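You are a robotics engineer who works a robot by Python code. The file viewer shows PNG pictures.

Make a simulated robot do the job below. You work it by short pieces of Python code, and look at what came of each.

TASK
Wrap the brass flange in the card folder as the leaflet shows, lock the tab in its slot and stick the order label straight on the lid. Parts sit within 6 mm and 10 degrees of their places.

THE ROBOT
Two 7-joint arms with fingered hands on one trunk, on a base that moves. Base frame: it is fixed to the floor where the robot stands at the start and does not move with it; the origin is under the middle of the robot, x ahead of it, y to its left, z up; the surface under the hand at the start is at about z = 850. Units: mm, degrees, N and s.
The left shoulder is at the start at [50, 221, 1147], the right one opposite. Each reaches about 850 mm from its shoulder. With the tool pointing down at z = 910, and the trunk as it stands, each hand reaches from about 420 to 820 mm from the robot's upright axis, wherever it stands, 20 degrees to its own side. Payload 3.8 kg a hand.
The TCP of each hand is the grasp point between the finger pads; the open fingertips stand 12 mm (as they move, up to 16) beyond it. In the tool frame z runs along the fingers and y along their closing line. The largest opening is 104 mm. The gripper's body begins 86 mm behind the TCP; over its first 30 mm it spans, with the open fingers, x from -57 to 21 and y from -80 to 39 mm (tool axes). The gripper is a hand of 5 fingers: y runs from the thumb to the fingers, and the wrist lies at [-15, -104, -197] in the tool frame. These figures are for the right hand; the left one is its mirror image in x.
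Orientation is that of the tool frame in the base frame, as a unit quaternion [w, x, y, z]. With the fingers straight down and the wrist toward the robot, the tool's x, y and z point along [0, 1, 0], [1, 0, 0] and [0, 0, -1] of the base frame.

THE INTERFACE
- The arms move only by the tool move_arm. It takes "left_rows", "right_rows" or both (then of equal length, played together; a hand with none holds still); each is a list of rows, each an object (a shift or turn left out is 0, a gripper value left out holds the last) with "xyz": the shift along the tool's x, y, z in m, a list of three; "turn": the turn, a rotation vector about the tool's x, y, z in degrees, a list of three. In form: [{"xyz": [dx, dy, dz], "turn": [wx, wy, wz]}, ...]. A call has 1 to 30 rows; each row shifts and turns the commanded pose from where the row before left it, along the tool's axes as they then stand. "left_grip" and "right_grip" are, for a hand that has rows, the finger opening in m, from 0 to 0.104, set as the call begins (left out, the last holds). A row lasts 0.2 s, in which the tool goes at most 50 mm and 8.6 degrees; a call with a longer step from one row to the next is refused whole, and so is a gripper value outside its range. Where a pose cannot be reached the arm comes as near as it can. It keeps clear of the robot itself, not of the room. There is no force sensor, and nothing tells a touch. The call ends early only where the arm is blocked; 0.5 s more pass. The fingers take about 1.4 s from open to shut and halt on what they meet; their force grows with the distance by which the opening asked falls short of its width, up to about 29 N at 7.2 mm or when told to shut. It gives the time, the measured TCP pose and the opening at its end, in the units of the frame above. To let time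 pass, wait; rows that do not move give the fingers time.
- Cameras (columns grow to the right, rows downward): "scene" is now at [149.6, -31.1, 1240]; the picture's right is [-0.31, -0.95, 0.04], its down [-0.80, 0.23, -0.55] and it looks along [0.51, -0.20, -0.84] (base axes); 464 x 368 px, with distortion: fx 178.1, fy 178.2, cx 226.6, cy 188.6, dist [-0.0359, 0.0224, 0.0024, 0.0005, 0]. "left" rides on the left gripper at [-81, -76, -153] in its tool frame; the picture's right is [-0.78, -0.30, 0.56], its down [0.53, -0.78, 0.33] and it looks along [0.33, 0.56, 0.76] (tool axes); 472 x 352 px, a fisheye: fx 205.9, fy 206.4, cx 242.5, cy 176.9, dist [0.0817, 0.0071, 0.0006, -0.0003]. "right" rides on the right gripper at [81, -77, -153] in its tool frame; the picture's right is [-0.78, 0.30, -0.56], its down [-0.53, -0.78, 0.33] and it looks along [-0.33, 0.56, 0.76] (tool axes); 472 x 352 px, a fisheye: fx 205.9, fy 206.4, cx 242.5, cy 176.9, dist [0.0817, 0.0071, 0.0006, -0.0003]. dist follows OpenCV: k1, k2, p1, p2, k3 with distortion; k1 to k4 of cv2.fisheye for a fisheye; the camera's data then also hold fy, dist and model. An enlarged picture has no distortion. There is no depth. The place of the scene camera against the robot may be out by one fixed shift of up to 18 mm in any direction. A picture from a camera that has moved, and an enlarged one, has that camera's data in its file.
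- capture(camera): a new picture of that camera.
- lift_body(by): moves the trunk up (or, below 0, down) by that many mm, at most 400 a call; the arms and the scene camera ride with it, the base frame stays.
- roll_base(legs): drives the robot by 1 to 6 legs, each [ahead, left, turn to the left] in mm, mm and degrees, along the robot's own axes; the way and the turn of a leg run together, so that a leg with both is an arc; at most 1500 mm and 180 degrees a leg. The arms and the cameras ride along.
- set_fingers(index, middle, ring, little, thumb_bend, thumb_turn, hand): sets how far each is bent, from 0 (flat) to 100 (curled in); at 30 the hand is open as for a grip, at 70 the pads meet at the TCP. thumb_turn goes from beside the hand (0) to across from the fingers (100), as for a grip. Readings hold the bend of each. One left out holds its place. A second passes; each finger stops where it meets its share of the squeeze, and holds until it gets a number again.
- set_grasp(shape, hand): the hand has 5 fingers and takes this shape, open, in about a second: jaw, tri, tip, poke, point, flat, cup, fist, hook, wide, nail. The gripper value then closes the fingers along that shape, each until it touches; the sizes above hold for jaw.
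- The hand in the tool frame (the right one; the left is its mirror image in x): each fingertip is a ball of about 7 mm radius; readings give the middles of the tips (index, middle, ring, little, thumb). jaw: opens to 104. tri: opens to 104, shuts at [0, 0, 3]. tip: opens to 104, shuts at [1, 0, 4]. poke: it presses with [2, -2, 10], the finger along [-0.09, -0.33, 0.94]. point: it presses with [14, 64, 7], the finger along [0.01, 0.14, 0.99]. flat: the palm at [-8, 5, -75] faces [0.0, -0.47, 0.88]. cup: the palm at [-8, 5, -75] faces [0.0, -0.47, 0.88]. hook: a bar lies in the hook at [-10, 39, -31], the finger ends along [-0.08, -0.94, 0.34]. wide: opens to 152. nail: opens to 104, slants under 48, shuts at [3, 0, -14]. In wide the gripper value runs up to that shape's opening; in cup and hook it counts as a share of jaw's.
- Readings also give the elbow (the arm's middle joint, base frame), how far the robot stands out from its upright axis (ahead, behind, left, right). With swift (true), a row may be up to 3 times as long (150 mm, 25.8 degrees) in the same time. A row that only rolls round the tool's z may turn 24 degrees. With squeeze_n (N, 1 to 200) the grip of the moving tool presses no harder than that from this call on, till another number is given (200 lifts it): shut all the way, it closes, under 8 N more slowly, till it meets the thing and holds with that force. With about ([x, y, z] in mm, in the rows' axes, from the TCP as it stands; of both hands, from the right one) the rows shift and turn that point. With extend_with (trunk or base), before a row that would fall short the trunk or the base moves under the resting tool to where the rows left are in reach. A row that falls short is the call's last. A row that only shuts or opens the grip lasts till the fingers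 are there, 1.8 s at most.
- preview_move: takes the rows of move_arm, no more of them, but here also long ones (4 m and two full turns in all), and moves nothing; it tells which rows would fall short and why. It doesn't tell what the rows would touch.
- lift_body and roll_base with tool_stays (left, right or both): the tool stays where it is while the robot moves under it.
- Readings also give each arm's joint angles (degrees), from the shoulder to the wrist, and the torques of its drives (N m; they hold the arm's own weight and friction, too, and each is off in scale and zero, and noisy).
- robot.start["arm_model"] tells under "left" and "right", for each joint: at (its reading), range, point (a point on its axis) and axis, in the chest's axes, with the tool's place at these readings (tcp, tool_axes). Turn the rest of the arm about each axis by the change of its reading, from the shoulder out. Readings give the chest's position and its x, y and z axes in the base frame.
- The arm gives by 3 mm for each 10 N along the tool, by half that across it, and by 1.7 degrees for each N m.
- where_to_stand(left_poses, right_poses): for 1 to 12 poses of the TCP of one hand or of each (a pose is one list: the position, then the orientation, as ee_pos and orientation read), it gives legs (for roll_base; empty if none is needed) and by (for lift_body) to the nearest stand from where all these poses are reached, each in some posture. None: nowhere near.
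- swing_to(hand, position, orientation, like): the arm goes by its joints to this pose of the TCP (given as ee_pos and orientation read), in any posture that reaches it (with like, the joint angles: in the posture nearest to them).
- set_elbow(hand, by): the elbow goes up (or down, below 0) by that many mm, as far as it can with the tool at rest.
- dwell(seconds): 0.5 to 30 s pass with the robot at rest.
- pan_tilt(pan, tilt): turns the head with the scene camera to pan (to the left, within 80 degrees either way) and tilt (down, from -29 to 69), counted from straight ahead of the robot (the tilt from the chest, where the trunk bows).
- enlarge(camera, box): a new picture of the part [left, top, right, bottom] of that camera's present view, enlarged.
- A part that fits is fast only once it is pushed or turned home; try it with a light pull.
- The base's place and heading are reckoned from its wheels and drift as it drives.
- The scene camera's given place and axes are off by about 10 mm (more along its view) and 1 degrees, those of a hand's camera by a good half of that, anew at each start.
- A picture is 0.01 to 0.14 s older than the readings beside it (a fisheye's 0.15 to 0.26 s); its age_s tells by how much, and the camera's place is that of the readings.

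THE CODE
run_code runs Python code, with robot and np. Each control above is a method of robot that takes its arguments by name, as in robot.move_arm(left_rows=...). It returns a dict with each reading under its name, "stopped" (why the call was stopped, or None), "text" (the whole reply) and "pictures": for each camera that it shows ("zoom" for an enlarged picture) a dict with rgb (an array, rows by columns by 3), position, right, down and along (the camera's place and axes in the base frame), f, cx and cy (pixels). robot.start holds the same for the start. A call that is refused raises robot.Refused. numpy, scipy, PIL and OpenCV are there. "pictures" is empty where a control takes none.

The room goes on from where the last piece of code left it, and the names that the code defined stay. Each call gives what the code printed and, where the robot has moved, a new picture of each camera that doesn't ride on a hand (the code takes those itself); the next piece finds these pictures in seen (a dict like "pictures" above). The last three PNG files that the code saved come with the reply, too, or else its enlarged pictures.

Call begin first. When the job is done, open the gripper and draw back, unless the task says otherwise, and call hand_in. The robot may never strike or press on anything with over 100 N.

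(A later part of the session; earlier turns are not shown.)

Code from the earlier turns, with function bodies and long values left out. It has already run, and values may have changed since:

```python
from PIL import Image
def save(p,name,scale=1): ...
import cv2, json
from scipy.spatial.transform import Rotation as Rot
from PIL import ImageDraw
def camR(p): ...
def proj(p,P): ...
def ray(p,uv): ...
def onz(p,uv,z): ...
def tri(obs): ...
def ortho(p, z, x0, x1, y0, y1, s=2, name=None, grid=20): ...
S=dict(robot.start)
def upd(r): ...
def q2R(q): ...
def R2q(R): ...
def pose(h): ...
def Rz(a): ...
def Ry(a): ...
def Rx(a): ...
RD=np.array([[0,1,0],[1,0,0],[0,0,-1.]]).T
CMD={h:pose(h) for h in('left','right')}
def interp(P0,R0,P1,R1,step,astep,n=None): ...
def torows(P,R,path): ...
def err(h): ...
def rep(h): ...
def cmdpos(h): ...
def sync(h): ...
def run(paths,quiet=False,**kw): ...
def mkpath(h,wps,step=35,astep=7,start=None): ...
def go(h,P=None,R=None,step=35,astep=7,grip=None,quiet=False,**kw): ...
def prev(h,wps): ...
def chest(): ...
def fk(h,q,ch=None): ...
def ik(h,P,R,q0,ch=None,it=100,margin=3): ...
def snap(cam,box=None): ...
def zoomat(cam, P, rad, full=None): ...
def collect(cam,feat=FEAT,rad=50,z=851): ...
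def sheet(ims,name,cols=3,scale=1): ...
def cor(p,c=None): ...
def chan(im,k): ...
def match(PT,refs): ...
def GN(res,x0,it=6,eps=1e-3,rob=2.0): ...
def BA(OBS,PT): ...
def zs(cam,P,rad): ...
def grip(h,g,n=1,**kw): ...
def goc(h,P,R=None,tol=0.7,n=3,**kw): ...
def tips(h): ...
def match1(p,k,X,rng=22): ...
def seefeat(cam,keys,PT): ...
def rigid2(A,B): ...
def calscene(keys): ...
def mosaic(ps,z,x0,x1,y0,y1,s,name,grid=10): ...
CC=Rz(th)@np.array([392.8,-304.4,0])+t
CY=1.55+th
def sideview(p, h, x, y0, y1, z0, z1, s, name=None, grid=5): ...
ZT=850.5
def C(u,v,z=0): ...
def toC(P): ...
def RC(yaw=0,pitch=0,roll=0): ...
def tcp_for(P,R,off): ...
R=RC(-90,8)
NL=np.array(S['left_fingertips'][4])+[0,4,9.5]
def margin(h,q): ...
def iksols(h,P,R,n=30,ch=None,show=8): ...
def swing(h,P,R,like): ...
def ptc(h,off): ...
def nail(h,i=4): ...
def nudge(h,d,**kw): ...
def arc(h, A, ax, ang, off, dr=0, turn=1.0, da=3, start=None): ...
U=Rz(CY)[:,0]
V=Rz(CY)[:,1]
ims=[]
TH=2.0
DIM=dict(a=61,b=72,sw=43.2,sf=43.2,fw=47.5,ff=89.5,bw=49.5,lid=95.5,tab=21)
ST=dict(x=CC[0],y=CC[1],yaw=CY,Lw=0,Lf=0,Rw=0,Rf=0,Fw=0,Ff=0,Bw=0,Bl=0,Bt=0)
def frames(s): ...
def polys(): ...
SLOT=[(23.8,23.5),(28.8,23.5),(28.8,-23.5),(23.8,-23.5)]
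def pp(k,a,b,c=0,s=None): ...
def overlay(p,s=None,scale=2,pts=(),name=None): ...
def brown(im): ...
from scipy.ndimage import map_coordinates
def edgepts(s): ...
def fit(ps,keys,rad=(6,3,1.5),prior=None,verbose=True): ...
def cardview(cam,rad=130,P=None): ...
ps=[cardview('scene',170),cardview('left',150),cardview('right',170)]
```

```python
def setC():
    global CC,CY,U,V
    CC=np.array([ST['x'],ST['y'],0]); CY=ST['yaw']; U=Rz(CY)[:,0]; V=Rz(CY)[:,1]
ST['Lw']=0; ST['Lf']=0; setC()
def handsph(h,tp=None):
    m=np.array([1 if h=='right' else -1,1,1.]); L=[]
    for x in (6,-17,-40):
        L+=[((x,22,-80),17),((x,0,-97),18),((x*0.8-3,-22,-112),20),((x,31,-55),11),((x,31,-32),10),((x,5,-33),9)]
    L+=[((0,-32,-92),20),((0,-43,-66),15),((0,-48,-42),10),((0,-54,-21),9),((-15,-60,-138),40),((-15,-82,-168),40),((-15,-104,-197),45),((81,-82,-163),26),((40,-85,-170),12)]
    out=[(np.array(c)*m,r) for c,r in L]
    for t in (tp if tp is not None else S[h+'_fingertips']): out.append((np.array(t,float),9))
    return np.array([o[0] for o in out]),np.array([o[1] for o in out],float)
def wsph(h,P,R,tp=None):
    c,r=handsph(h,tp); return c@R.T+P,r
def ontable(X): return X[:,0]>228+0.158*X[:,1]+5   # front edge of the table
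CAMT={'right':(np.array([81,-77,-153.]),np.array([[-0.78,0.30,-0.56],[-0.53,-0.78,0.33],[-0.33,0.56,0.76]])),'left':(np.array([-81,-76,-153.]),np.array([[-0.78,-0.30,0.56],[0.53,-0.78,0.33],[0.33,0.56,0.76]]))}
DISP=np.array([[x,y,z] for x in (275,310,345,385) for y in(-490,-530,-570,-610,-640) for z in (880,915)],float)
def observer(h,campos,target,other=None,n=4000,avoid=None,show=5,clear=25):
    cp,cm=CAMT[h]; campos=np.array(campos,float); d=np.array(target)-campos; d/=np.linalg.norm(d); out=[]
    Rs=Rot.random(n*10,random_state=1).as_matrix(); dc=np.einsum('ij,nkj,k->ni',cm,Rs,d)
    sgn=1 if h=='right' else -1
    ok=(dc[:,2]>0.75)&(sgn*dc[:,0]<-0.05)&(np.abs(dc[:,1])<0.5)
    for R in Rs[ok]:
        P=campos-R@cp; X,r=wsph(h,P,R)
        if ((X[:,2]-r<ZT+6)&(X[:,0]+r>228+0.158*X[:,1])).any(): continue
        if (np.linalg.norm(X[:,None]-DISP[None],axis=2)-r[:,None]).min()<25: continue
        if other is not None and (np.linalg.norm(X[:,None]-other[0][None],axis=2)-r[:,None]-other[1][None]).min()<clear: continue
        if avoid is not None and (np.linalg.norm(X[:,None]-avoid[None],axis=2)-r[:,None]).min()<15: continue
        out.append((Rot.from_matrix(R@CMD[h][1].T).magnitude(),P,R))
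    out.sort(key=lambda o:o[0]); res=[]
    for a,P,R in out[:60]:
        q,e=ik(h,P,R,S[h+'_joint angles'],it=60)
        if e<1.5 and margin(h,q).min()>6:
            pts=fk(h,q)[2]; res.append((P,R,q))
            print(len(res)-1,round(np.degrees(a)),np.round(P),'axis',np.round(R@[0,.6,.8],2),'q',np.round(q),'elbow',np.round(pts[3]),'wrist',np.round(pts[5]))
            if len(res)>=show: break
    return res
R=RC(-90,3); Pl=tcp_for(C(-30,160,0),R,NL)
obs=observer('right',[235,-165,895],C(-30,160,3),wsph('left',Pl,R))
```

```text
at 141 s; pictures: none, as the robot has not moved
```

```python
def observer(h,campos,target,other=None,n=4000,avoid=None,show=4,clear=20):
    cp,cm=CAMT[h]; campos=np.array(campos,float); d=np.array(target)-campos; d/=np.linalg.norm(d); out=[]
    Rs=Rot.random(n*10,random_state=1).as_matrix(); dc=np.einsum('ij,nkj,k->ni',cm,Rs,d)
    sgn=1 if h=='right' else -1
    ok=(dc[:,2]>0.62)&(sgn*dc[:,0]<-0.05)&(np.abs(dc[:,1])<0.55)
    for R in Rs[ok]:
        P=campos-R@cp; X,r=wsph(h,P,R)
        if ((X[:,2]-r<ZT+6)&(X[:,0]+r>240+0.158*X[:,1])).any(): continue
        if (np.linalg.norm(X[:,None]-DISP[None],axis=2)-r[:,None]).min()<25: continue
        if other is not None and (np.linalg.norm(X[:,None]-other[0][None],axis=2)-r[:,None]-other[1][None]).min()<clear: continue
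        if avoid is not None and (np.linalg.norm(X[:,None]-avoid[None],axis=2)-r[:,None]).min()<15: continue
        out.append((Rot.from_matrix(R@CMD[h][1].T).magnitude(),P,R))
    out.sort(key=lambda o:o[0]); res=[]; print(campos,'free',len(out))
    for a,P,R in out[::max(1,len(out)//50)]:
        q,e=ik(h,P,R,S[h+'_joint angles'],it=60)
        if e<1.5 and margin(h,q).min()>4:
            pts=fk(h,q)[2]; res.append((P,R,q))
            print(len(res)-1,round(np.degrees(a)),np.round(P),'axis',np.round(R@[0,.6,.8],2),'q',np.round(q),'elbow',np.round(pts[3]),'wrist',np.round(pts[5]))
            if len(res)>=show: break
    return res
FL=np.array([C(0,0,15)+[a,b,0] for a,b in((0,0),(30,0),(-30,0),(0,30),(0,-30))])
OB={}
for cp_ in ([235,-165,895],[220,-200,900],[200,-200,900],[250,-230,905],[200,-230,920]):
    OB[tuple(cp_)]=observer('right',cp_,C(-30,160,3),wsph('left',Pl,R),avoid=FL)
```

```text
[ 235. -165.  895.] free 34
[ 220. -200.  900.] free 68
[ 200. -200.  900.] free 107
[ 250. -230.  905.] free 34
[ 200. -230.  920.] free 200
at 141 s; pictures: none, as the robot has not moved
```

```python
SEEDS=[[96,43,-94,83,113,-67,-55],[96,43,-94,83,-67,67,125],[40,60,-40,110,90,-60,0],[40,60,-40,110,-90,60,0],[-30,120,60,100,110,-60,0],[60,80,-70,120,20,-50,-90],[60,80,-70,120,20,-50,90],[60,80,-70,120,-20,50,90],[60,80,-70,120,-20,50,-90]]
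def bestik(h,P,R,ch=None):
    best=None
    for s in SEEDS:
        q,e=ik(h,P,R,s,ch,it=45)
        if e<2:
            m=margin(h,q).min()
            if fk(h,q,ch)[2][3][2]>960 and (best is None or m>best[1]): best=(q,m)
    return best
def observer(h,campos,target,other=None,n=4000,avoid=None,show=6,clear=20):
    cp,cm=CAMT[h]; campos=np.array(campos,float); d=np.array(target)-campos; d/=np.linalg.norm(d); out=[]
    Rs=Rot.random(n*10,random_state=1).as_matrix(); dc=np.einsum('ij,nkj,k->ni',cm,Rs,d)
    sgn=1 if h=='right' else -1
    ok=(dc[:,2]>0.62)&(sgn*dc[:,0]<-0.05)&(np.abs(dc[:,1])<0.55)
    for R in Rs[ok]:
        P=campos-R@cp; X,r=wsph(h,P,R)
        if ((X[:,2]-r<ZT+6)&(X[:,0]+r>240+0.158*X[:,1])).any(): continue
        if (np.linalg.norm(X[:,None]-DISP[None],axis=2)-r[:,None]).min()<25: continue
        if other is not None and (np.linalg.norm(X[:,None]-other[0][None],axis=2)-r[:,None]-other[1][None]).min()<clear: continue
        if avoid is not None and (np.linalg.norm(X[:,None]-avoid[None],axis=2)-r[:,None]).min()<15: continue
        out.append((Rot.from_matrix(R@CMD[h][1].T).magnitude(),P,R))
    out.sort(key=lambda o:o[0]); res=[]; print(campos,'free',len(out))
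    for a,P,R in out[::max(1,len(out)//12)]:
        b=bestik(h,P,R)
        if b is not None:
            q=b[0]; pts=fk(h,q)[2]; res.append((P,R,q))
            print(len(res)-1,round(np.degrees(a)),np.round(P),'axis',np.round(R@[0,.6,.8]*100),'q',np.round(q),'elbow',np.round(pts[3]),'wrist',np.round(pts[5]))
            if len(res)>=show: break
        else: print('  x',np.round(P),'axis',np.round(R@[0,.6,.8]*100))
    return res
for cp_ in ([200,-230,920],[260,-290,925]):
    OB[tuple(cp_)]=observer('right',cp_,C(-30,160,3),wsph('left',Pl,R),avoid=FL)
print(fk('right',S['right_joint angles'])[0],pose('right')[0])
```

```text
[ 200. -230.  920.] free 200
0 44 [ 371. -297.  874.] axis [ 93.  10. -35.] q [ 60.  31. -84. 117. -13. -79.  54.] elbow [ 116. -638.  991.] wrist [ 178. -314.  986.]
1 58 [ 386. -266.  909.] axis [96. 28.  0.] q [ 53.  34. -82. 115. -41. -63.  78.] elbow [  91. -651.  971.] wrist [ 176. -333.  946.]
2 63 [ 388. -226.  943.] axis [87. 48. 11.] q [ 51.  32. -76. 113. -47. -47.  68.] elbow [  87. -644.  963.] wrist [ 192. -332.  958.]
  x [ 386. -264.  904.] axis [96. 24. 12.]
3 72 [ 380. -252.  976.] axis [95. 29.  7.] q [ 64.  29. -87. 118. -36. -71.  38.] elbow [ 128. -628. 1000.] wrist [ 162. -301.  994.]
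4 77 [ 380. -236.  978.] axis [96. 28. -4.] q [ 57.  22. -78. 116. -30. -71.   8.] elbow [ 119. -595.  969.] wrist [ 162. -272. 1014.]
5 80 [ 376. -216.  988.] axis [75. 50. 43.] q [ 54.  33. -82. 109. -80. -50. 105.] elbow [  93. -647.  971.] wrist [ 200. -339.  926.]
[ 260. -290.  925.] free 252
0 48 [ 445. -255.  901.] axis [ 77.  60. -22.] q [ 53.  33. -65. 103.   2. -28.  24.] elbow [  95. -652.  977.] wrist [ 278. -378.  986.]
1 62 [ 443. -246.  942.] axis [ 78.  61. -11.] q [ 54.  33. -65. 107.  -8. -29.  17.] elbow [  98. -650.  978.] wrist [ 265. -367. 1002.]
2 72 [ 438. -235.  960.] axis [ 78.  62. -11.] q [ 61.  33. -73. 109. -10. -33.  11.] elbow [ 117. -650. 1002.] wrist [ 255. -351. 1015.]
3 81 [ 418. -205.  987.] axis [64. 77.  4.] q [ 73.  36. -86. 108. -40. -23.  49.] elbow [ 132. -663. 1044.] wrist [ 259. -361. 1008.]
4 120 [ 275. -102.  906.] axis [-17.  86. -48.] q [ 81.  22. -91.  97. -64.  34.  55.] elbow [ 173. -596. 1069.] wrist [ 280. -286. 1032.]
5 138 [ 240. -102.  927.] axis [-22.  88. -43.] q [ 88.  25. -99. 104. -50.  27.  28.] elbow [ 175. -611. 1099.] wrist [ 253. -298. 1034.]
[ 379.8 -522.3 1100.1] [ 379.7 -521.9 1100.9]
at 141 s; pictures: none, as the robot has not moved
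```

```python
R=RC(-90,0); NL=nail('left'); print(NL)
go('left',tcp_for(C(0,166,30),R,NL),R,quiet=True)
go('left',tcp_for(C(0,166,2),R,NL),R,step=8,quiet=True)
def st(h,off,i=4): print('cmd',np.round(toC(CMD[h][0]+CMD[h][1]@off),1),'meas',ptc(h,off),'nail',ptc(h,nail(h,i)),S[h+'_joint torques'])
st('left',NL)
for i in range(4):
    nudge('left',[0,0,-1.7]); st('left',NL)
ims=[]
for d in (-6,-3,-2):
    nudge('left',[0,d,0],step=2); st('left',NL)
    ims.append(overlay(zs('scene',C(-25,150,5),30),scale=1)); ims.append(overlay(zs('left',C(0,158,2),25),scale=1))
sheet(ims[0::2]+ims[1::2],'a.png',3)
```

```text
[ -1.8 -27.3  -5.6]
cmd [ -0. 166.   2.] meas [ -1.7 166.1   2.3] nail [ -1.7 166.1   2.3] [22.46, 0.14, 7.39, 1.85, 0.82, 0.31, -0.03]
cmd [ -0.  166.    0.3] meas [ -0.3 167.    0.4] nail [ -0.3 167.    0.4] [22.82, -0.4, 7.2, 2.13, 0.87, 0.35, 0.08]
cmd [ -0.  166.   -1.4] meas [ -0.6 165.2  -2. ] nail [ -0.6 165.2  -2. ] [22.09, -0.4, 6.98, 1.39, 0.69, 0.36, 0.05]
cmd [ -0.  166.   -3.1] meas [ -0.5 165.2  -2.1] nail [ -0.5 165.2  -2.1] [20.05, -0.19, 5.58, 0.99, 0.34, 0.5, -0.04]
cmd [ -0.  166.   -4.8] meas [ -0.4 165.5  -2.4] nail [ -0.4 165.5  -2.4] [16.96, 0.09, 4.52, 1.36, 0.41, 0.35, -0.1]
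cmd [ -0.  160.   -4.8] meas [ -0.6 161.6  -1.2] nail [ -0.6 161.6  -1.2] [17.08, -2.15, 3.95, 1.93, 0.87, 0.38, -0.04]
cmd [ -0.  157.   -4.8] meas [  0.  159.6  -1.8] nail [  1.4 161.1  -2.1] [17.61, -2.28, 3.93, 2.36, 1.11, 0.68, -0.04]
cmd [ -0.  155.   -4.8] meas [  0.3 157.1  -0.8] nail [  1.7 158.7  -1.1] [16.08, -2.18, 4.13, 2.57, 0.97, 0.75, -0.04]
at 147 s; pictures: scene, a.png
```

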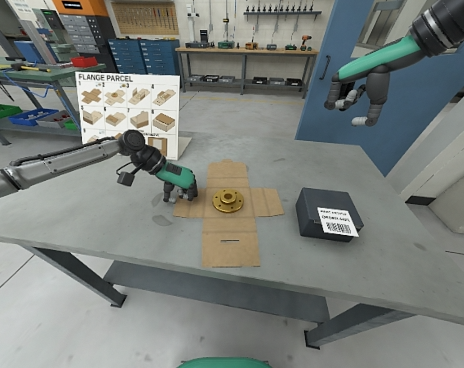

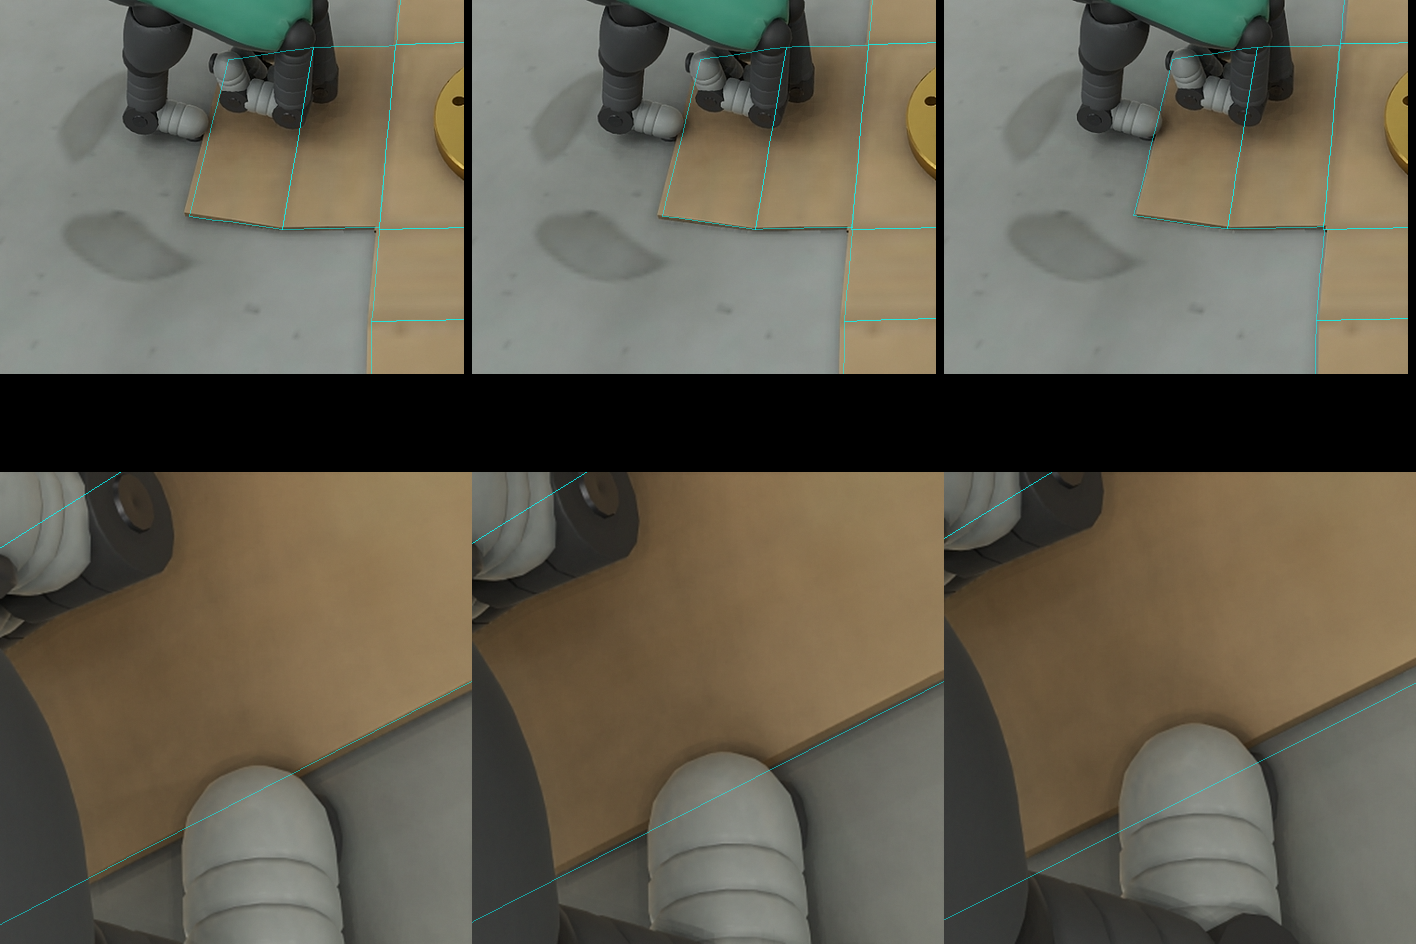

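```python
def liftpath(side,b0,b1,v0,creep,u=0,L=43.5,db=2.5,off=None,pitch=lambda b:max(0,0.7*(b-18))):
    path=[]; n=max(1,int(round((b1-b0)/db)))
    for b in np.linspace(b0,b1,n+1)[1:]:
        R=RC(-90*side,pitch(b)); r=np.radians(b)
        path.append((tcp_for(C(u,side*(v0-L+L*np.cos(r)-creep(b)),L*np.sin(r)-0.5),R,off),R))
    return path
cr=lambda b:0.16*min(b,25)+0.08*max(0,b-25)
go('left',tcp_for(C(0,155.5,-1.5),R,NL),R,quiet=True); st('left',NL)
ims=[]
for b0,b1 in ((0,15),(15,30),(30,45)):
    run({'left':liftpath(1,b0,b1,155.5,cr,off=NL)},quiet=True); st('left',NL)
    ims.append(overlay(zs('scene',C(-25,130,15),30),scale=1)); ims.append(zs('left',pose('left')[0]+pose('left')[1]@NL,35))
sheet(ims[0::2]+ims[1::2],'a.png',3)
```

```text
cmd [ -0.  155.5  -1.5] meas [  0.1 157.3  -0.7] nail [  1.5 158.8  -1.1] [18.76, -1.34, 6.1, 2.41, 1.2, 0.51, -0.03]
cmd [  0.  151.6  10.8] meas [ -0.5 152.3   9.8] nail [  0.9 153.8   9.4] [24.38, -1.24, 7.14, 2.34, 1.38, 0.48, 0.1]
cmd [  0.  145.3  21.2] meas [ -1.3 143.6  21.2] nail [ -0.5 143.1  20.4] [25.02, -1.04, 6.84, 0.81, 0.56, 0.26, 0.0]
cmd [  0.  137.2  30.3] meas [ -0.9 136.6  29.2] nail [ -0.1 136.2  28.4] [25.04, -0.62, 6.72, 0.16, 0.28, 0.12, -0.07]
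at 152 s; pictures: scene, a.png
```

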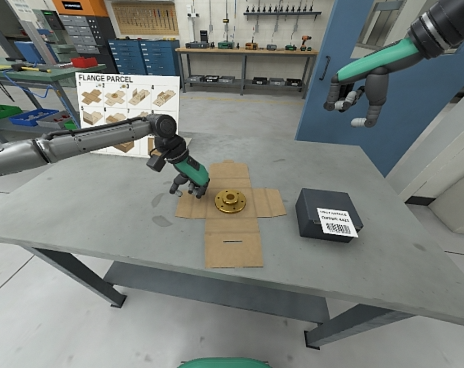

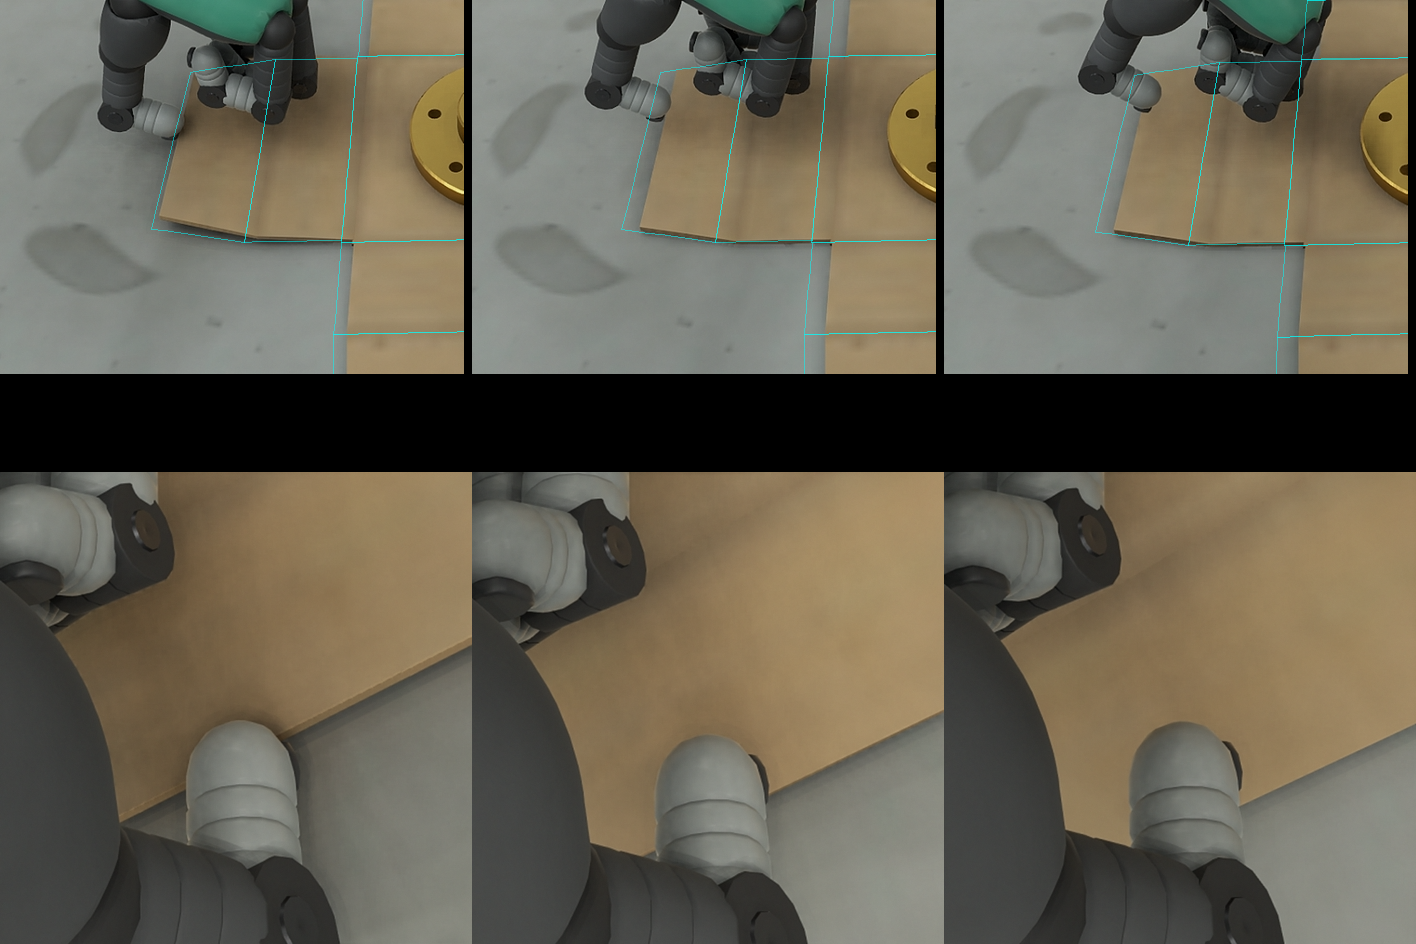

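```python
go('left',tcp_for(C(0,175,110),R,NL),R)
go('right',[400,-560,1080],Rz(20)@RD); upd(robot.dwell(seconds=0.6))
DIM['sf']=44; DIM['ff']=90.5
ST['y']-=9
ps=[cardview('scene',170),cardview('left',150),cardview('right',170)]
fit(ps,['x','y','yaw']); setC()
pd_s=zs('scene',[320,-560,900],70); pd_r=zs('right',[330,-550,900],110)
save(pd_s,'a.png',2); save(pd_r,'b.png',2)
overlay(zs('scene',C(-40,120,5),30),name='c.png')
```

```text
left pos [ 391.8 -150.9  954.8] err [-1.2  1.1 -0.1] [-0.1 -0.   0.1] gap 35.2 q [ 88.6  46.8 -76.7  83.9 112.8 -73.2 -55.1] t 153.4
right pos [ 400.6 -560.4 1081. ] err [ 0.6 -0.4  1. ] [-0.   0.2  0.2] gap 35.3 q [-33.4 116.4  52.7 102.4 101.7 -57.5  15. ] t 154.8
{'x': (395.9, 0.0), 'y': (-308.3, 0.0), 'yaw': (1.7, 0.0)} n 561 med 0.26
at 155 s; pictures: scene, a.png, b.png, c.png
```

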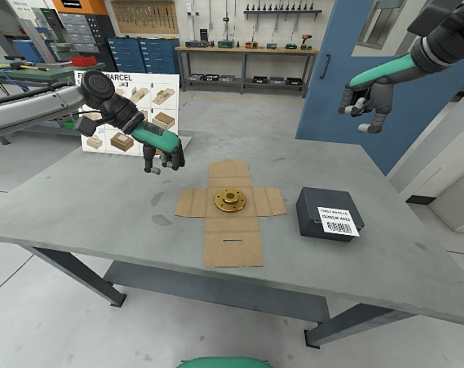

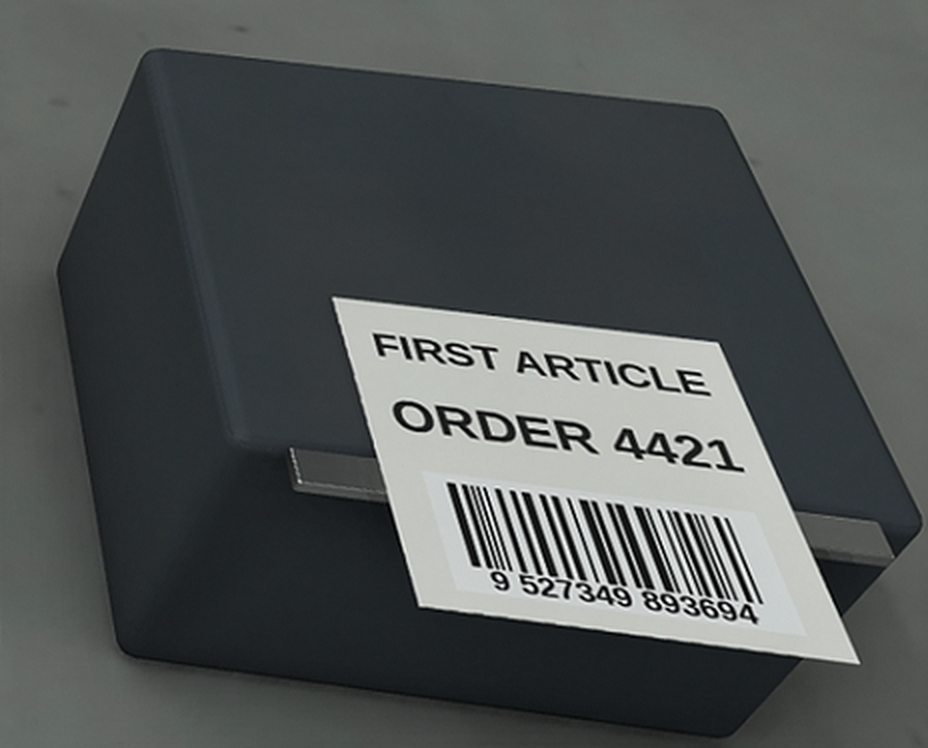

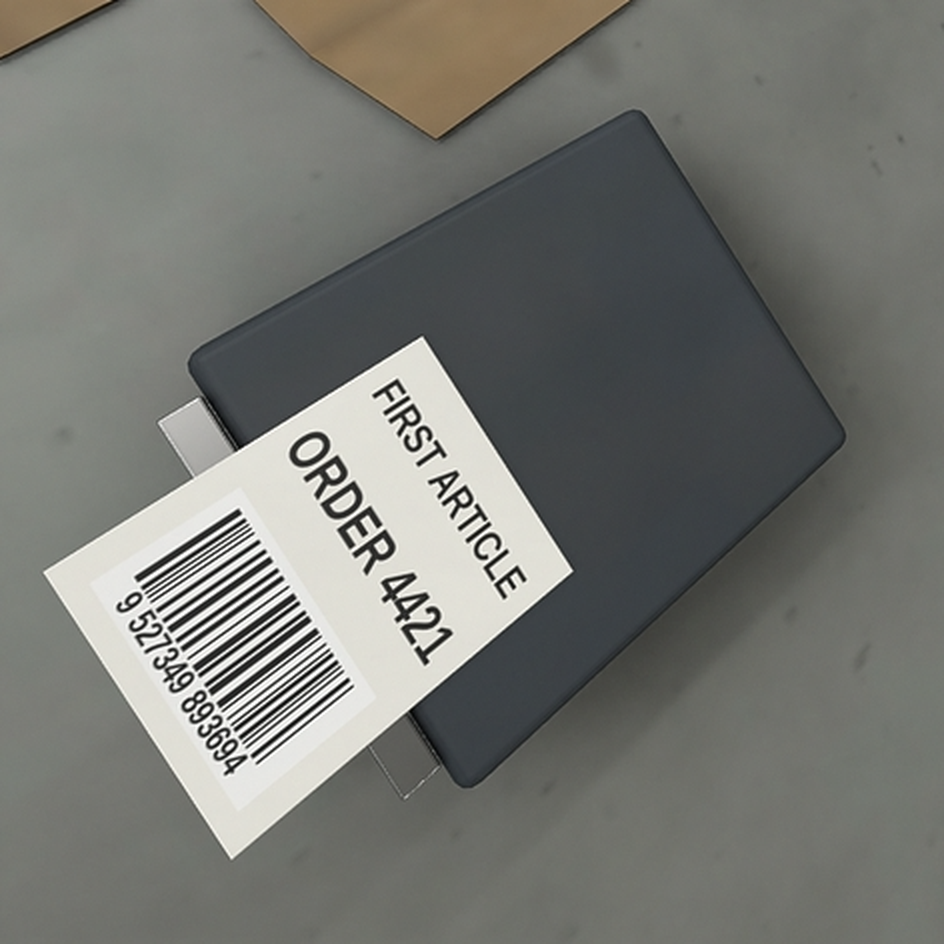

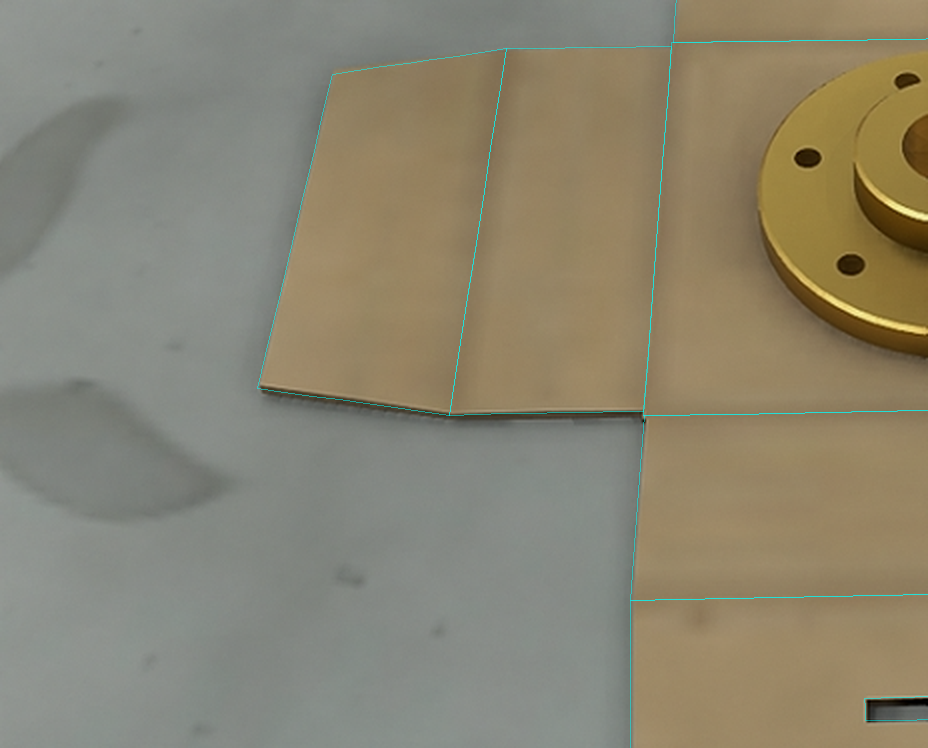

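```python
def t2(pa,a,pb,b,sc=2): return tri([(pa,(np.array(a)+.5)/sc-.5),(pb,(np.array(b)+.5)/sc-.5)])
LAB0=[]
for a,b in [((332,296),(423,337)),((720,343),(574,571)),((860,664),(231,859)),((420,605),(43,572))]:
    X,e=t2(pd_s,a,pd_r,b); LAB0.append(X); print('label',X,e)
for a,b in [((150,48),(638,108)),((720,107),(849,438)),((922,528),(468,790)),((232,445),(187,362))]:
    print('disp',*t2(pd_s,a,pd_r,b))
print(onz(pd_s,np.array([[57,270],[118,655]])/2,ZT))
print(C(-51,-159),C(51,-159))
# low-angle look at the flap ends from the head camera
sheet([overlay(zs('scene',C(-55,s*130,2),10),scale=1.5) for s in (1,-1)],'a.png',2)
```

```text
label [ 309.4 -515.5  926. ] [0.2, 0.2]
label [ 298.6 -585.   925.6] [0.0, 0.0]
label [ 229.2 -573.7  926. ] [0.1, 0.1]
label [ 240.1 -504.5  926.3] [0.0, 0.0]
disp [ 382.6 -503.   924.1] [0.4, 0.4]
disp [ 365.3 -619.6  923.3] [0.1, 0.1]
disp [ 258.6 -602.5  922.8] [0.3, 0.3]
disp [ 276.3 -486.4  922.4] [0.4, 0.4]
[[ 383.  -503.1  850.5]
 [ 277.2 -486.2  850.5]]
[ 349.6 -468.7  850.5] [ 451.5 -465.7  850.5]
at 155 s; pictures: a.png
```

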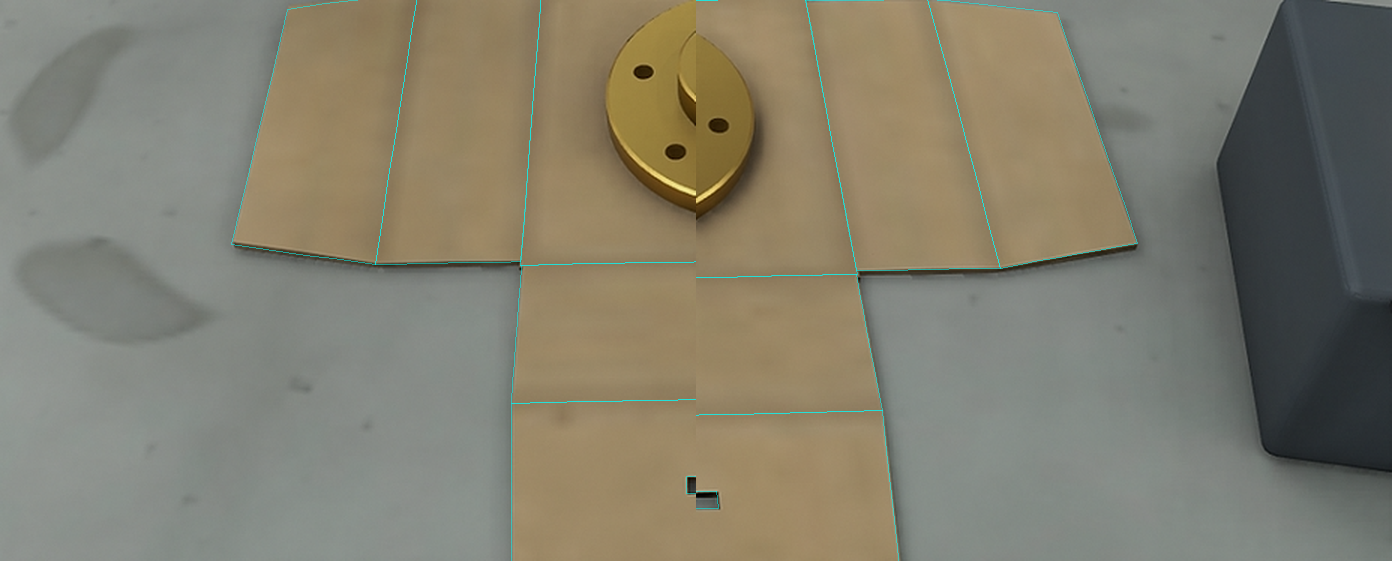

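```python
upd(robot.set_fingers(index=100,hand='right')); print(S['right_fingertips'],S['right_bend'])
NR=nail('right'); RR=RC(90,0)
print(prev('right',[(tcp_for(C(25,-166,120),RR,NR),RR),(tcp_for(C(25,-166,0),RR,NR),RR)]))
X,r=wsph('right',tcp_for(C(25,-166,0),RR,NR),RR)
def dispdist(X,r):
    Rd=Rz(-8.8); L=(X-[320.7,-552.9,887])@Rd; return (np.linalg.norm(np.maximum(np.abs(L)-[56,61,39],0),axis=1)-r).min()
print(dispdist(X,r))
iksols('right',tcp_for(C(25,-166,0),RR,NR),RR,n=15);
```

```text
[[5.8, -5.1, -58.1], [-7.6, -3.9, -47.2], [-25.0, -7.3, -55.7], [-35.9, -7.8, -61.9], [2.1, -30.1, -15.1]] [100.0, 93.0, 95.0, 96.0, 40.0, 100.0]
right hand would fall short: row 2 (row 2: joint 1, 2 at its end (1 is at the shoulder); short by 30.0 mm and 0.0 degrees; another posture of the arm reaches the last pose; with extend_with the robot looks for a place from which the rows are in reach)
right fingertips at the last pose, as now bent (base frame): [[421.0, -453.0, 903.0], [435.0, -452.0, 892.0], [452.0, -454.0, 901.0], [463.0, -455.0, 907.0], [425.0, -478.0, 860.0]]
29.1494168942072
[  96.   38. -107.   66.  -46.   61.  100.] m 40 elbow [ 152. -670. 1133.] wrist [ 445. -551. 1042.]
[  97.   38. -108.   66.  135.  -61.  -80.] m 29 elbow [ 152. -670. 1135.] wrist [ 445. -552. 1042.]
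[  56.   22.  -26.   66. -109.   95.  108.] m 20 elbow [ 126. -609.  982.] wrist [ 445. -551. 1042.]
[114. -18. 143.  66.  83.  80.  48.] m 4 elbow [ 182. -436. 1204.] wrist [ 445. -551. 1042.]
at 156 s; pictures: scene
```

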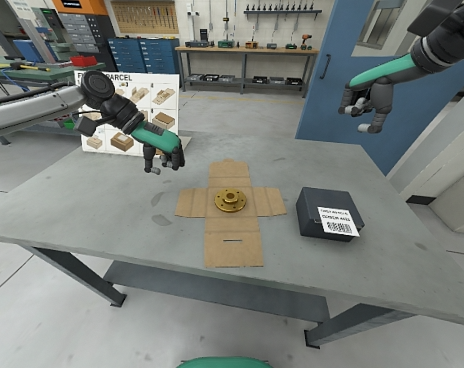

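```python
go('right',[420,-540,1150],RC(45,0))
swing('right',[420,-500,1120],RC(70,0),[100,50,-80,85,112,-75,-30])
print(prev('right',[(tcp_for(C(25,-166,120),RR,NR),RR),(tcp_for(C(25,-166,0),RR,NR),RR)]))
```

```text
right pos [ 422.1 -540.8 1150.9] err [ 2.1 -0.8  0.9] [-0.1  0.1  0. ] gap 35.3 q [-40.4 126.7  63.7  80.4 126.5 -68.1 -24.1] t 157.5
ik [105.  48. -71.  73. 113. -87. -41.] 0.0
right pos [ 420.7 -501.4 1119.7] err [ 0.7 -1.4 -0.3] [ 0.   0.1 -0.1] gap 35.3 q [100.9  46.5 -64.9  73.3 109.2 -89.  -39.8] t 162.3
cmd check [0.2 0.1 0. ]
every row is in reach
right fingertips at the last pose, as now bent (base frame): [[421.0, -453.0, 903.0], [435.0, -451.0, 892.0], [452.0, -454.0, 901.0], [463.0, -454.0, 907.0], [426.0, -477.0, 860.0]]
at 162 s; pictures: scene
```

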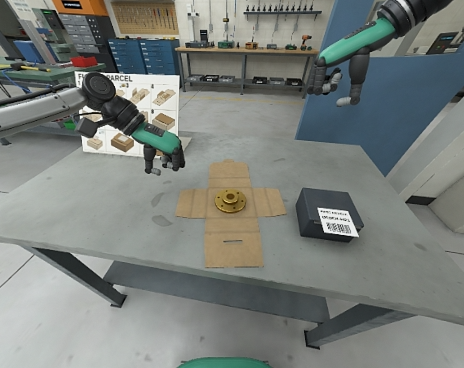

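```python
def tq(h): return np.array(S[h+'_joint torques'])
go('right',tcp_for(C(17,-167,110),RR,NR),RR,quiet=True)
go('right',tcp_for(C(17,-167,3),RR,NR),RR,step=15,quiet=True); st('right',NR)
for i in range(4):
    nudge('right',[0,0,-1.4]); st('right',NR)
save(zs('scene',C(10,-165,20),40),'a.png',2)
```

```text
cmd [  17. -167.    3.] meas [  17.8 -169.5    4.1] nail [  17.8 -169.5    4.1] [17.38, 2.44, 7.98, 1.81, 0.48, 0.2, -0.18]
cmd [  17.  -167.     1.6] meas [  18.1 -169.6    3.7] nail [  18.1 -169.6    3.7] [16.55, 1.19, 7.93, 1.4, 0.52, 0.15, -0.29]
cmd [  17.  -167.     0.2] meas [  17.  -167.5    1.4] nail [  17.  -167.5    1.4] [16.87, 1.87, 8.06, 1.88, 0.47, 0.16, -0.22]
cmd [  17.  -167.    -1.2] meas [  17.4 -168.7   -2.2] nail [  17.4 -168.7   -2.2] [16.89, 2.17, 8.41, 2.0, 0.53, 0.15, -0.25]
cmd [  17.  -167.    -2.6] meas [  16.9 -167.1   -1.3] nail [  16.9 -167.1   -1.3] [16.69, 1.27, 8.04, 1.31, 0.46, 0.09, -0.26]
at 168 s; pictures: scene, a.png
```

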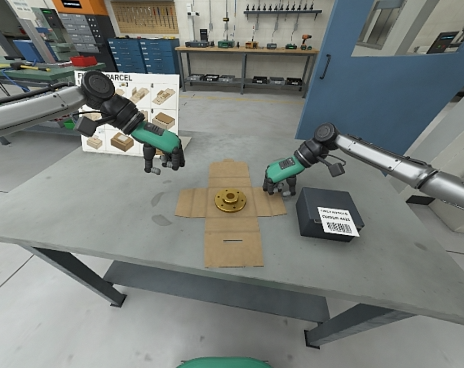

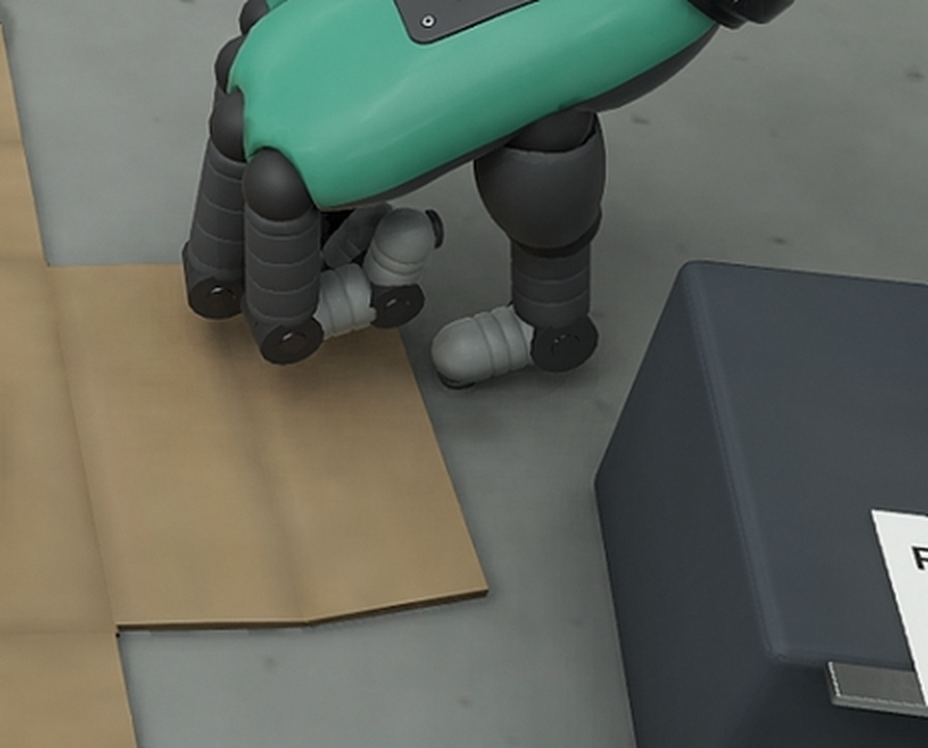

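```python
nudge('right',[0,0,-1.4]); st('right',NR)
nudge('right',[0,0,-1.0]); st('right',NR)
if tq('right')[0]<15.5:
    nudge('right',[0,0,1.0]); nudge('right',[0,26,0],step=3); st('right',NR)
    ST['y']+=16
    ps=[cardview('scene',170),cardview('left',150),cardview('right',150)]
    fit(ps,['x','y','yaw']); overlay(ps[0],name='a.png')
```

```text
cmd [  17. -167.   -4.] meas [  18.6 -166.6   -2. ] nail [  18.6 -166.6   -2. ] [15.62, 2.61, 6.82, 1.34, 0.0, 0.42, -0.29]
cmd [  17. -167.   -5.] meas [  18.4 -166.3   -2.1] nail [  18.4 -166.3   -2.1] [14.16, 0.71, 6.1, 1.58, 0.0, 0.42, -0.28]
cmd [  17. -141.   -4.] meas [  17.4 -142.1   -1. ] nail [  18.5 -145.1   -2.6] [13.68, -0.71, 5.82, 3.01, 0.75, 0.31, -0.22]
{'x': (394.3, 0.0), 'y': (-291.6, 0.0), 'yaw': (2.4, 0.0)} n 385 med 0.4
at 172 s; pictures: scene, a.png
```

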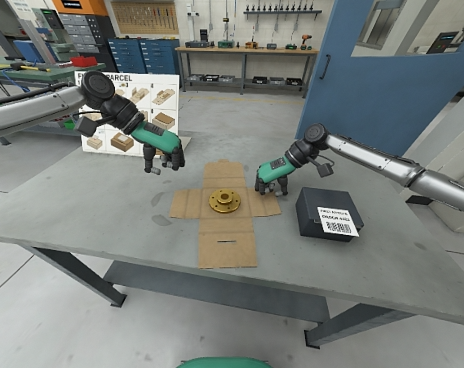

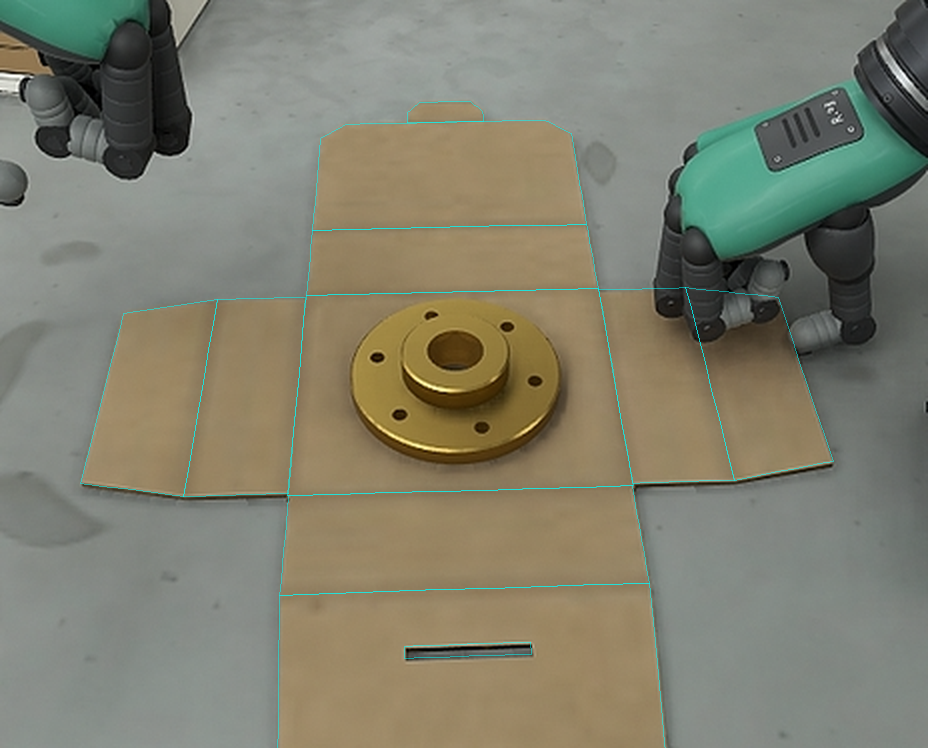

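```python
setC(); R=RC(-90,0); NL=np.array([-1.3,-27,-5.5])
go('left',tcp_for(C(15,166,25),R,NL),R,quiet=True)
go('left',tcp_for(C(15,166,-2.5),R,NL),R,step=6,quiet=True); st('left',NL)
nudge('left',[0,-14,0],step=2); st('left',NL); st('right',NR)
def nailpath(side,pts,off,u,step=2,astep=3):
    h='left' if side>0 else 'right'; out=[]
    for (v0,z0,p0),(v1,z1,p1) in zip(pts[:-1],pts[1:]):
        n=max(1,int(np.ceil(max(np.hypot(v1-v0,z1-z0)/step,abs(p1-p0)/astep))))
        for f in np.arange(1,n+1)/n:
            R=RC(-90*side,p0+(p1-p0)*f); out.append((tcp_for(C(u,side*(v0+(v1-v0)*f),z0+(z1-z0)*f),R,off),R))
    return out
ims=[overlay(zs('scene',C(-20,140,10),30),scale=1),zs('left',pose('left')[0]+pose('left')[1]@NL,30)]
for seg in ([(152,-2.5,0),(152,0.5,-8),(151.8,3.5,-18)],[(151.8,3.5,-18),(151,8,-30)]):
    run({'left':nailpath(1,seg,NL,15)},quiet=True); st('left',NL)
    ims.append(overlay(zs('scene',C(-20,140,10),30),scale=1)); ims.append(zs('left',pose('left')[0]+pose('left')[1]@NL,30))
sheet(ims[0::2]+ims[1::2],'a.png',3)
```

```text
cmd [ 15.  166.   -2.5] meas [ 13.5 165.5  -1.1] nail [ 13.8 165.2  -1.7] [22.91, 0.37, 5.52, 1.8, 0.75, 0.17, 0.01]
cmd [ 15.  152.   -2.5] meas [ 13.9 155.8  -0.1] nail [ 14.9 158.3  -1. ] [20.12, -3.22, 6.32, 4.82, 2.46, 0.63, 0.11]
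cmd [  16.1 -157.9   -4. ] meas [  16.4 -158.6   -0.8] nail [  17.7 -160.1   -2.5] [13.47, -1.67, 6.04, 2.85, 1.02, 0.4, -0.2]
cmd [ 15.  151.8   3.5] meas [ 15.5 157.    2.7] nail [ 16.2 159.2   0.7] [22.34, -2.27, 7.35, 4.85, 2.93, 0.41, -0.04]
cmd [ 15. 151.   8.] meas [ 14.2 155.8   8.5] nail [ 14.9 157.5   6.1] [21.95, -1.26, 6.67, 5.4, 2.85, 0.19, 0.06]
at 180 s; pictures: scene, a.png
```

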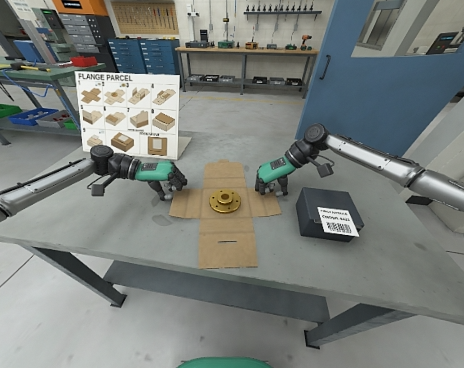

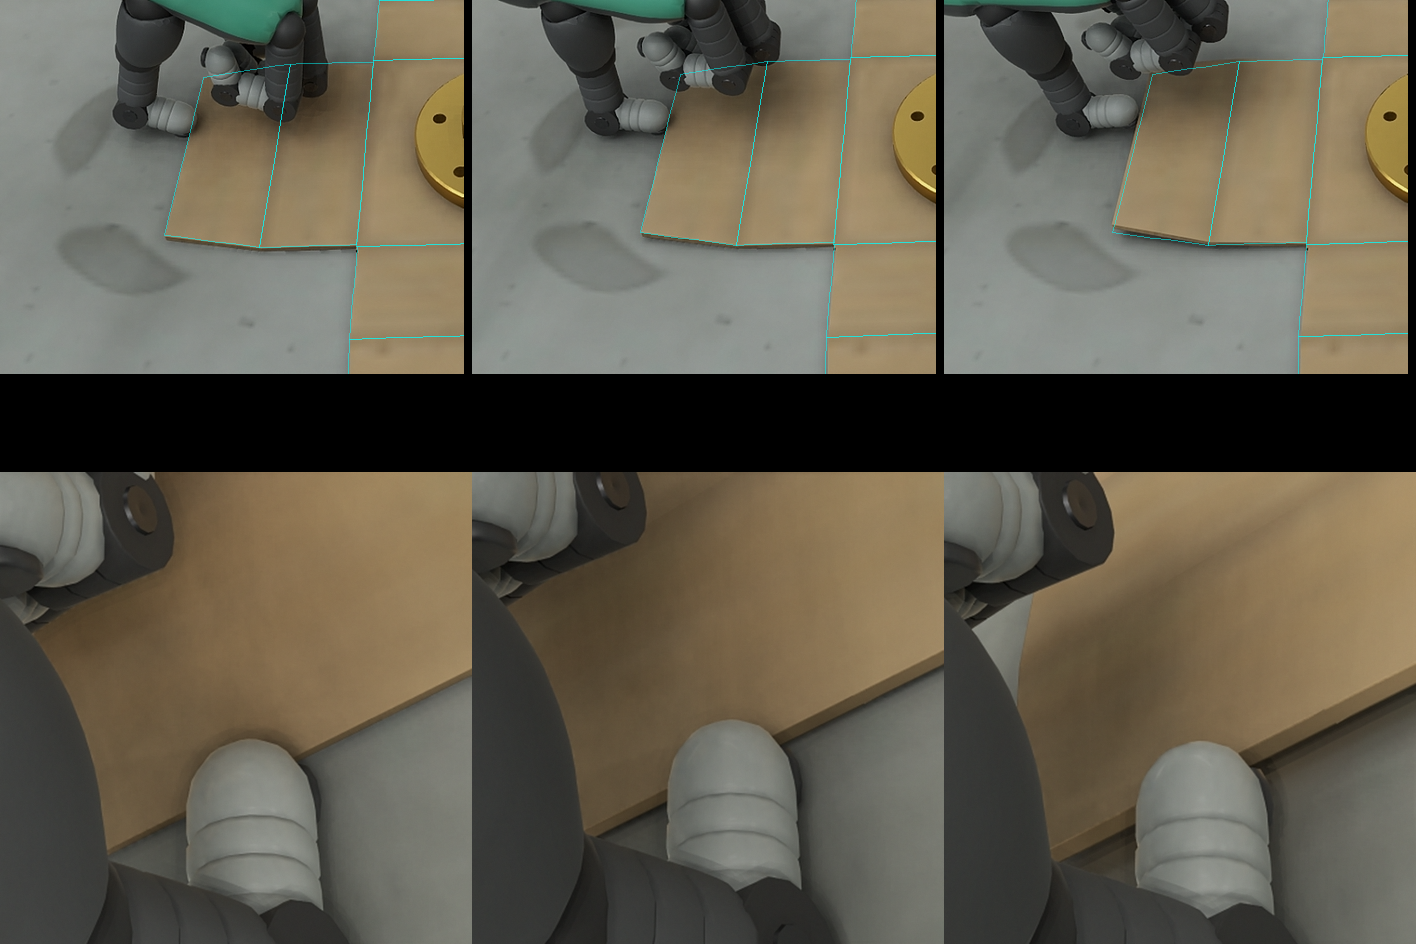

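```python
ims=[zs('scene',C(-10,150,10),10)]; i2=[zs('left',pose('left')[0]+pose('left')[1]@NL,15)]
for seg in ([(151,8,-30),(150.5,12,-27)],[(150.5,12,-27),(149.5,16,-23)]):
    run({'left':nailpath(1,seg,NL,15)},quiet=True); st('left',NL)
    ims.append(zs('scene',C(-10,150,10),10)); i2.append(zs('left',pose('left')[0]+pose('left')[1]@NL,15))
sheet(ims+i2,'a.png',3)
ps=[zs('scene',C(-20,120,10),30),zs('left',C(0,120,10),90)]
ST['Lf']=8; ST['Lw']=3; fit(ps,['Lw','Lf']); overlay(ps[0],name='b.png'); print(toC(pp('Lf',44,0)))
```

```text
cmd [ 15.  150.5  12. ] meas [ 15.1 154.4  12.6] nail [ 15.8 156.3  10.3] [22.29, -2.21, 6.23, 6.43, 2.86, 0.25, 0.0]
cmd [ 15.  149.5  16. ] meas [ 15.2 154.9  14.1] nail [ 15.9 156.9  11.9] [23.02, -2.56, 6.52, 5.33, 2.84, 0.52, 0.1]
{'Lw': (6.0, 0.2), 'Lf': (4.4, 0.7)} n 114 med 0.5
[  0.  158.2  13.5]
at 182 s; pictures: scene, a.png, b.png
```

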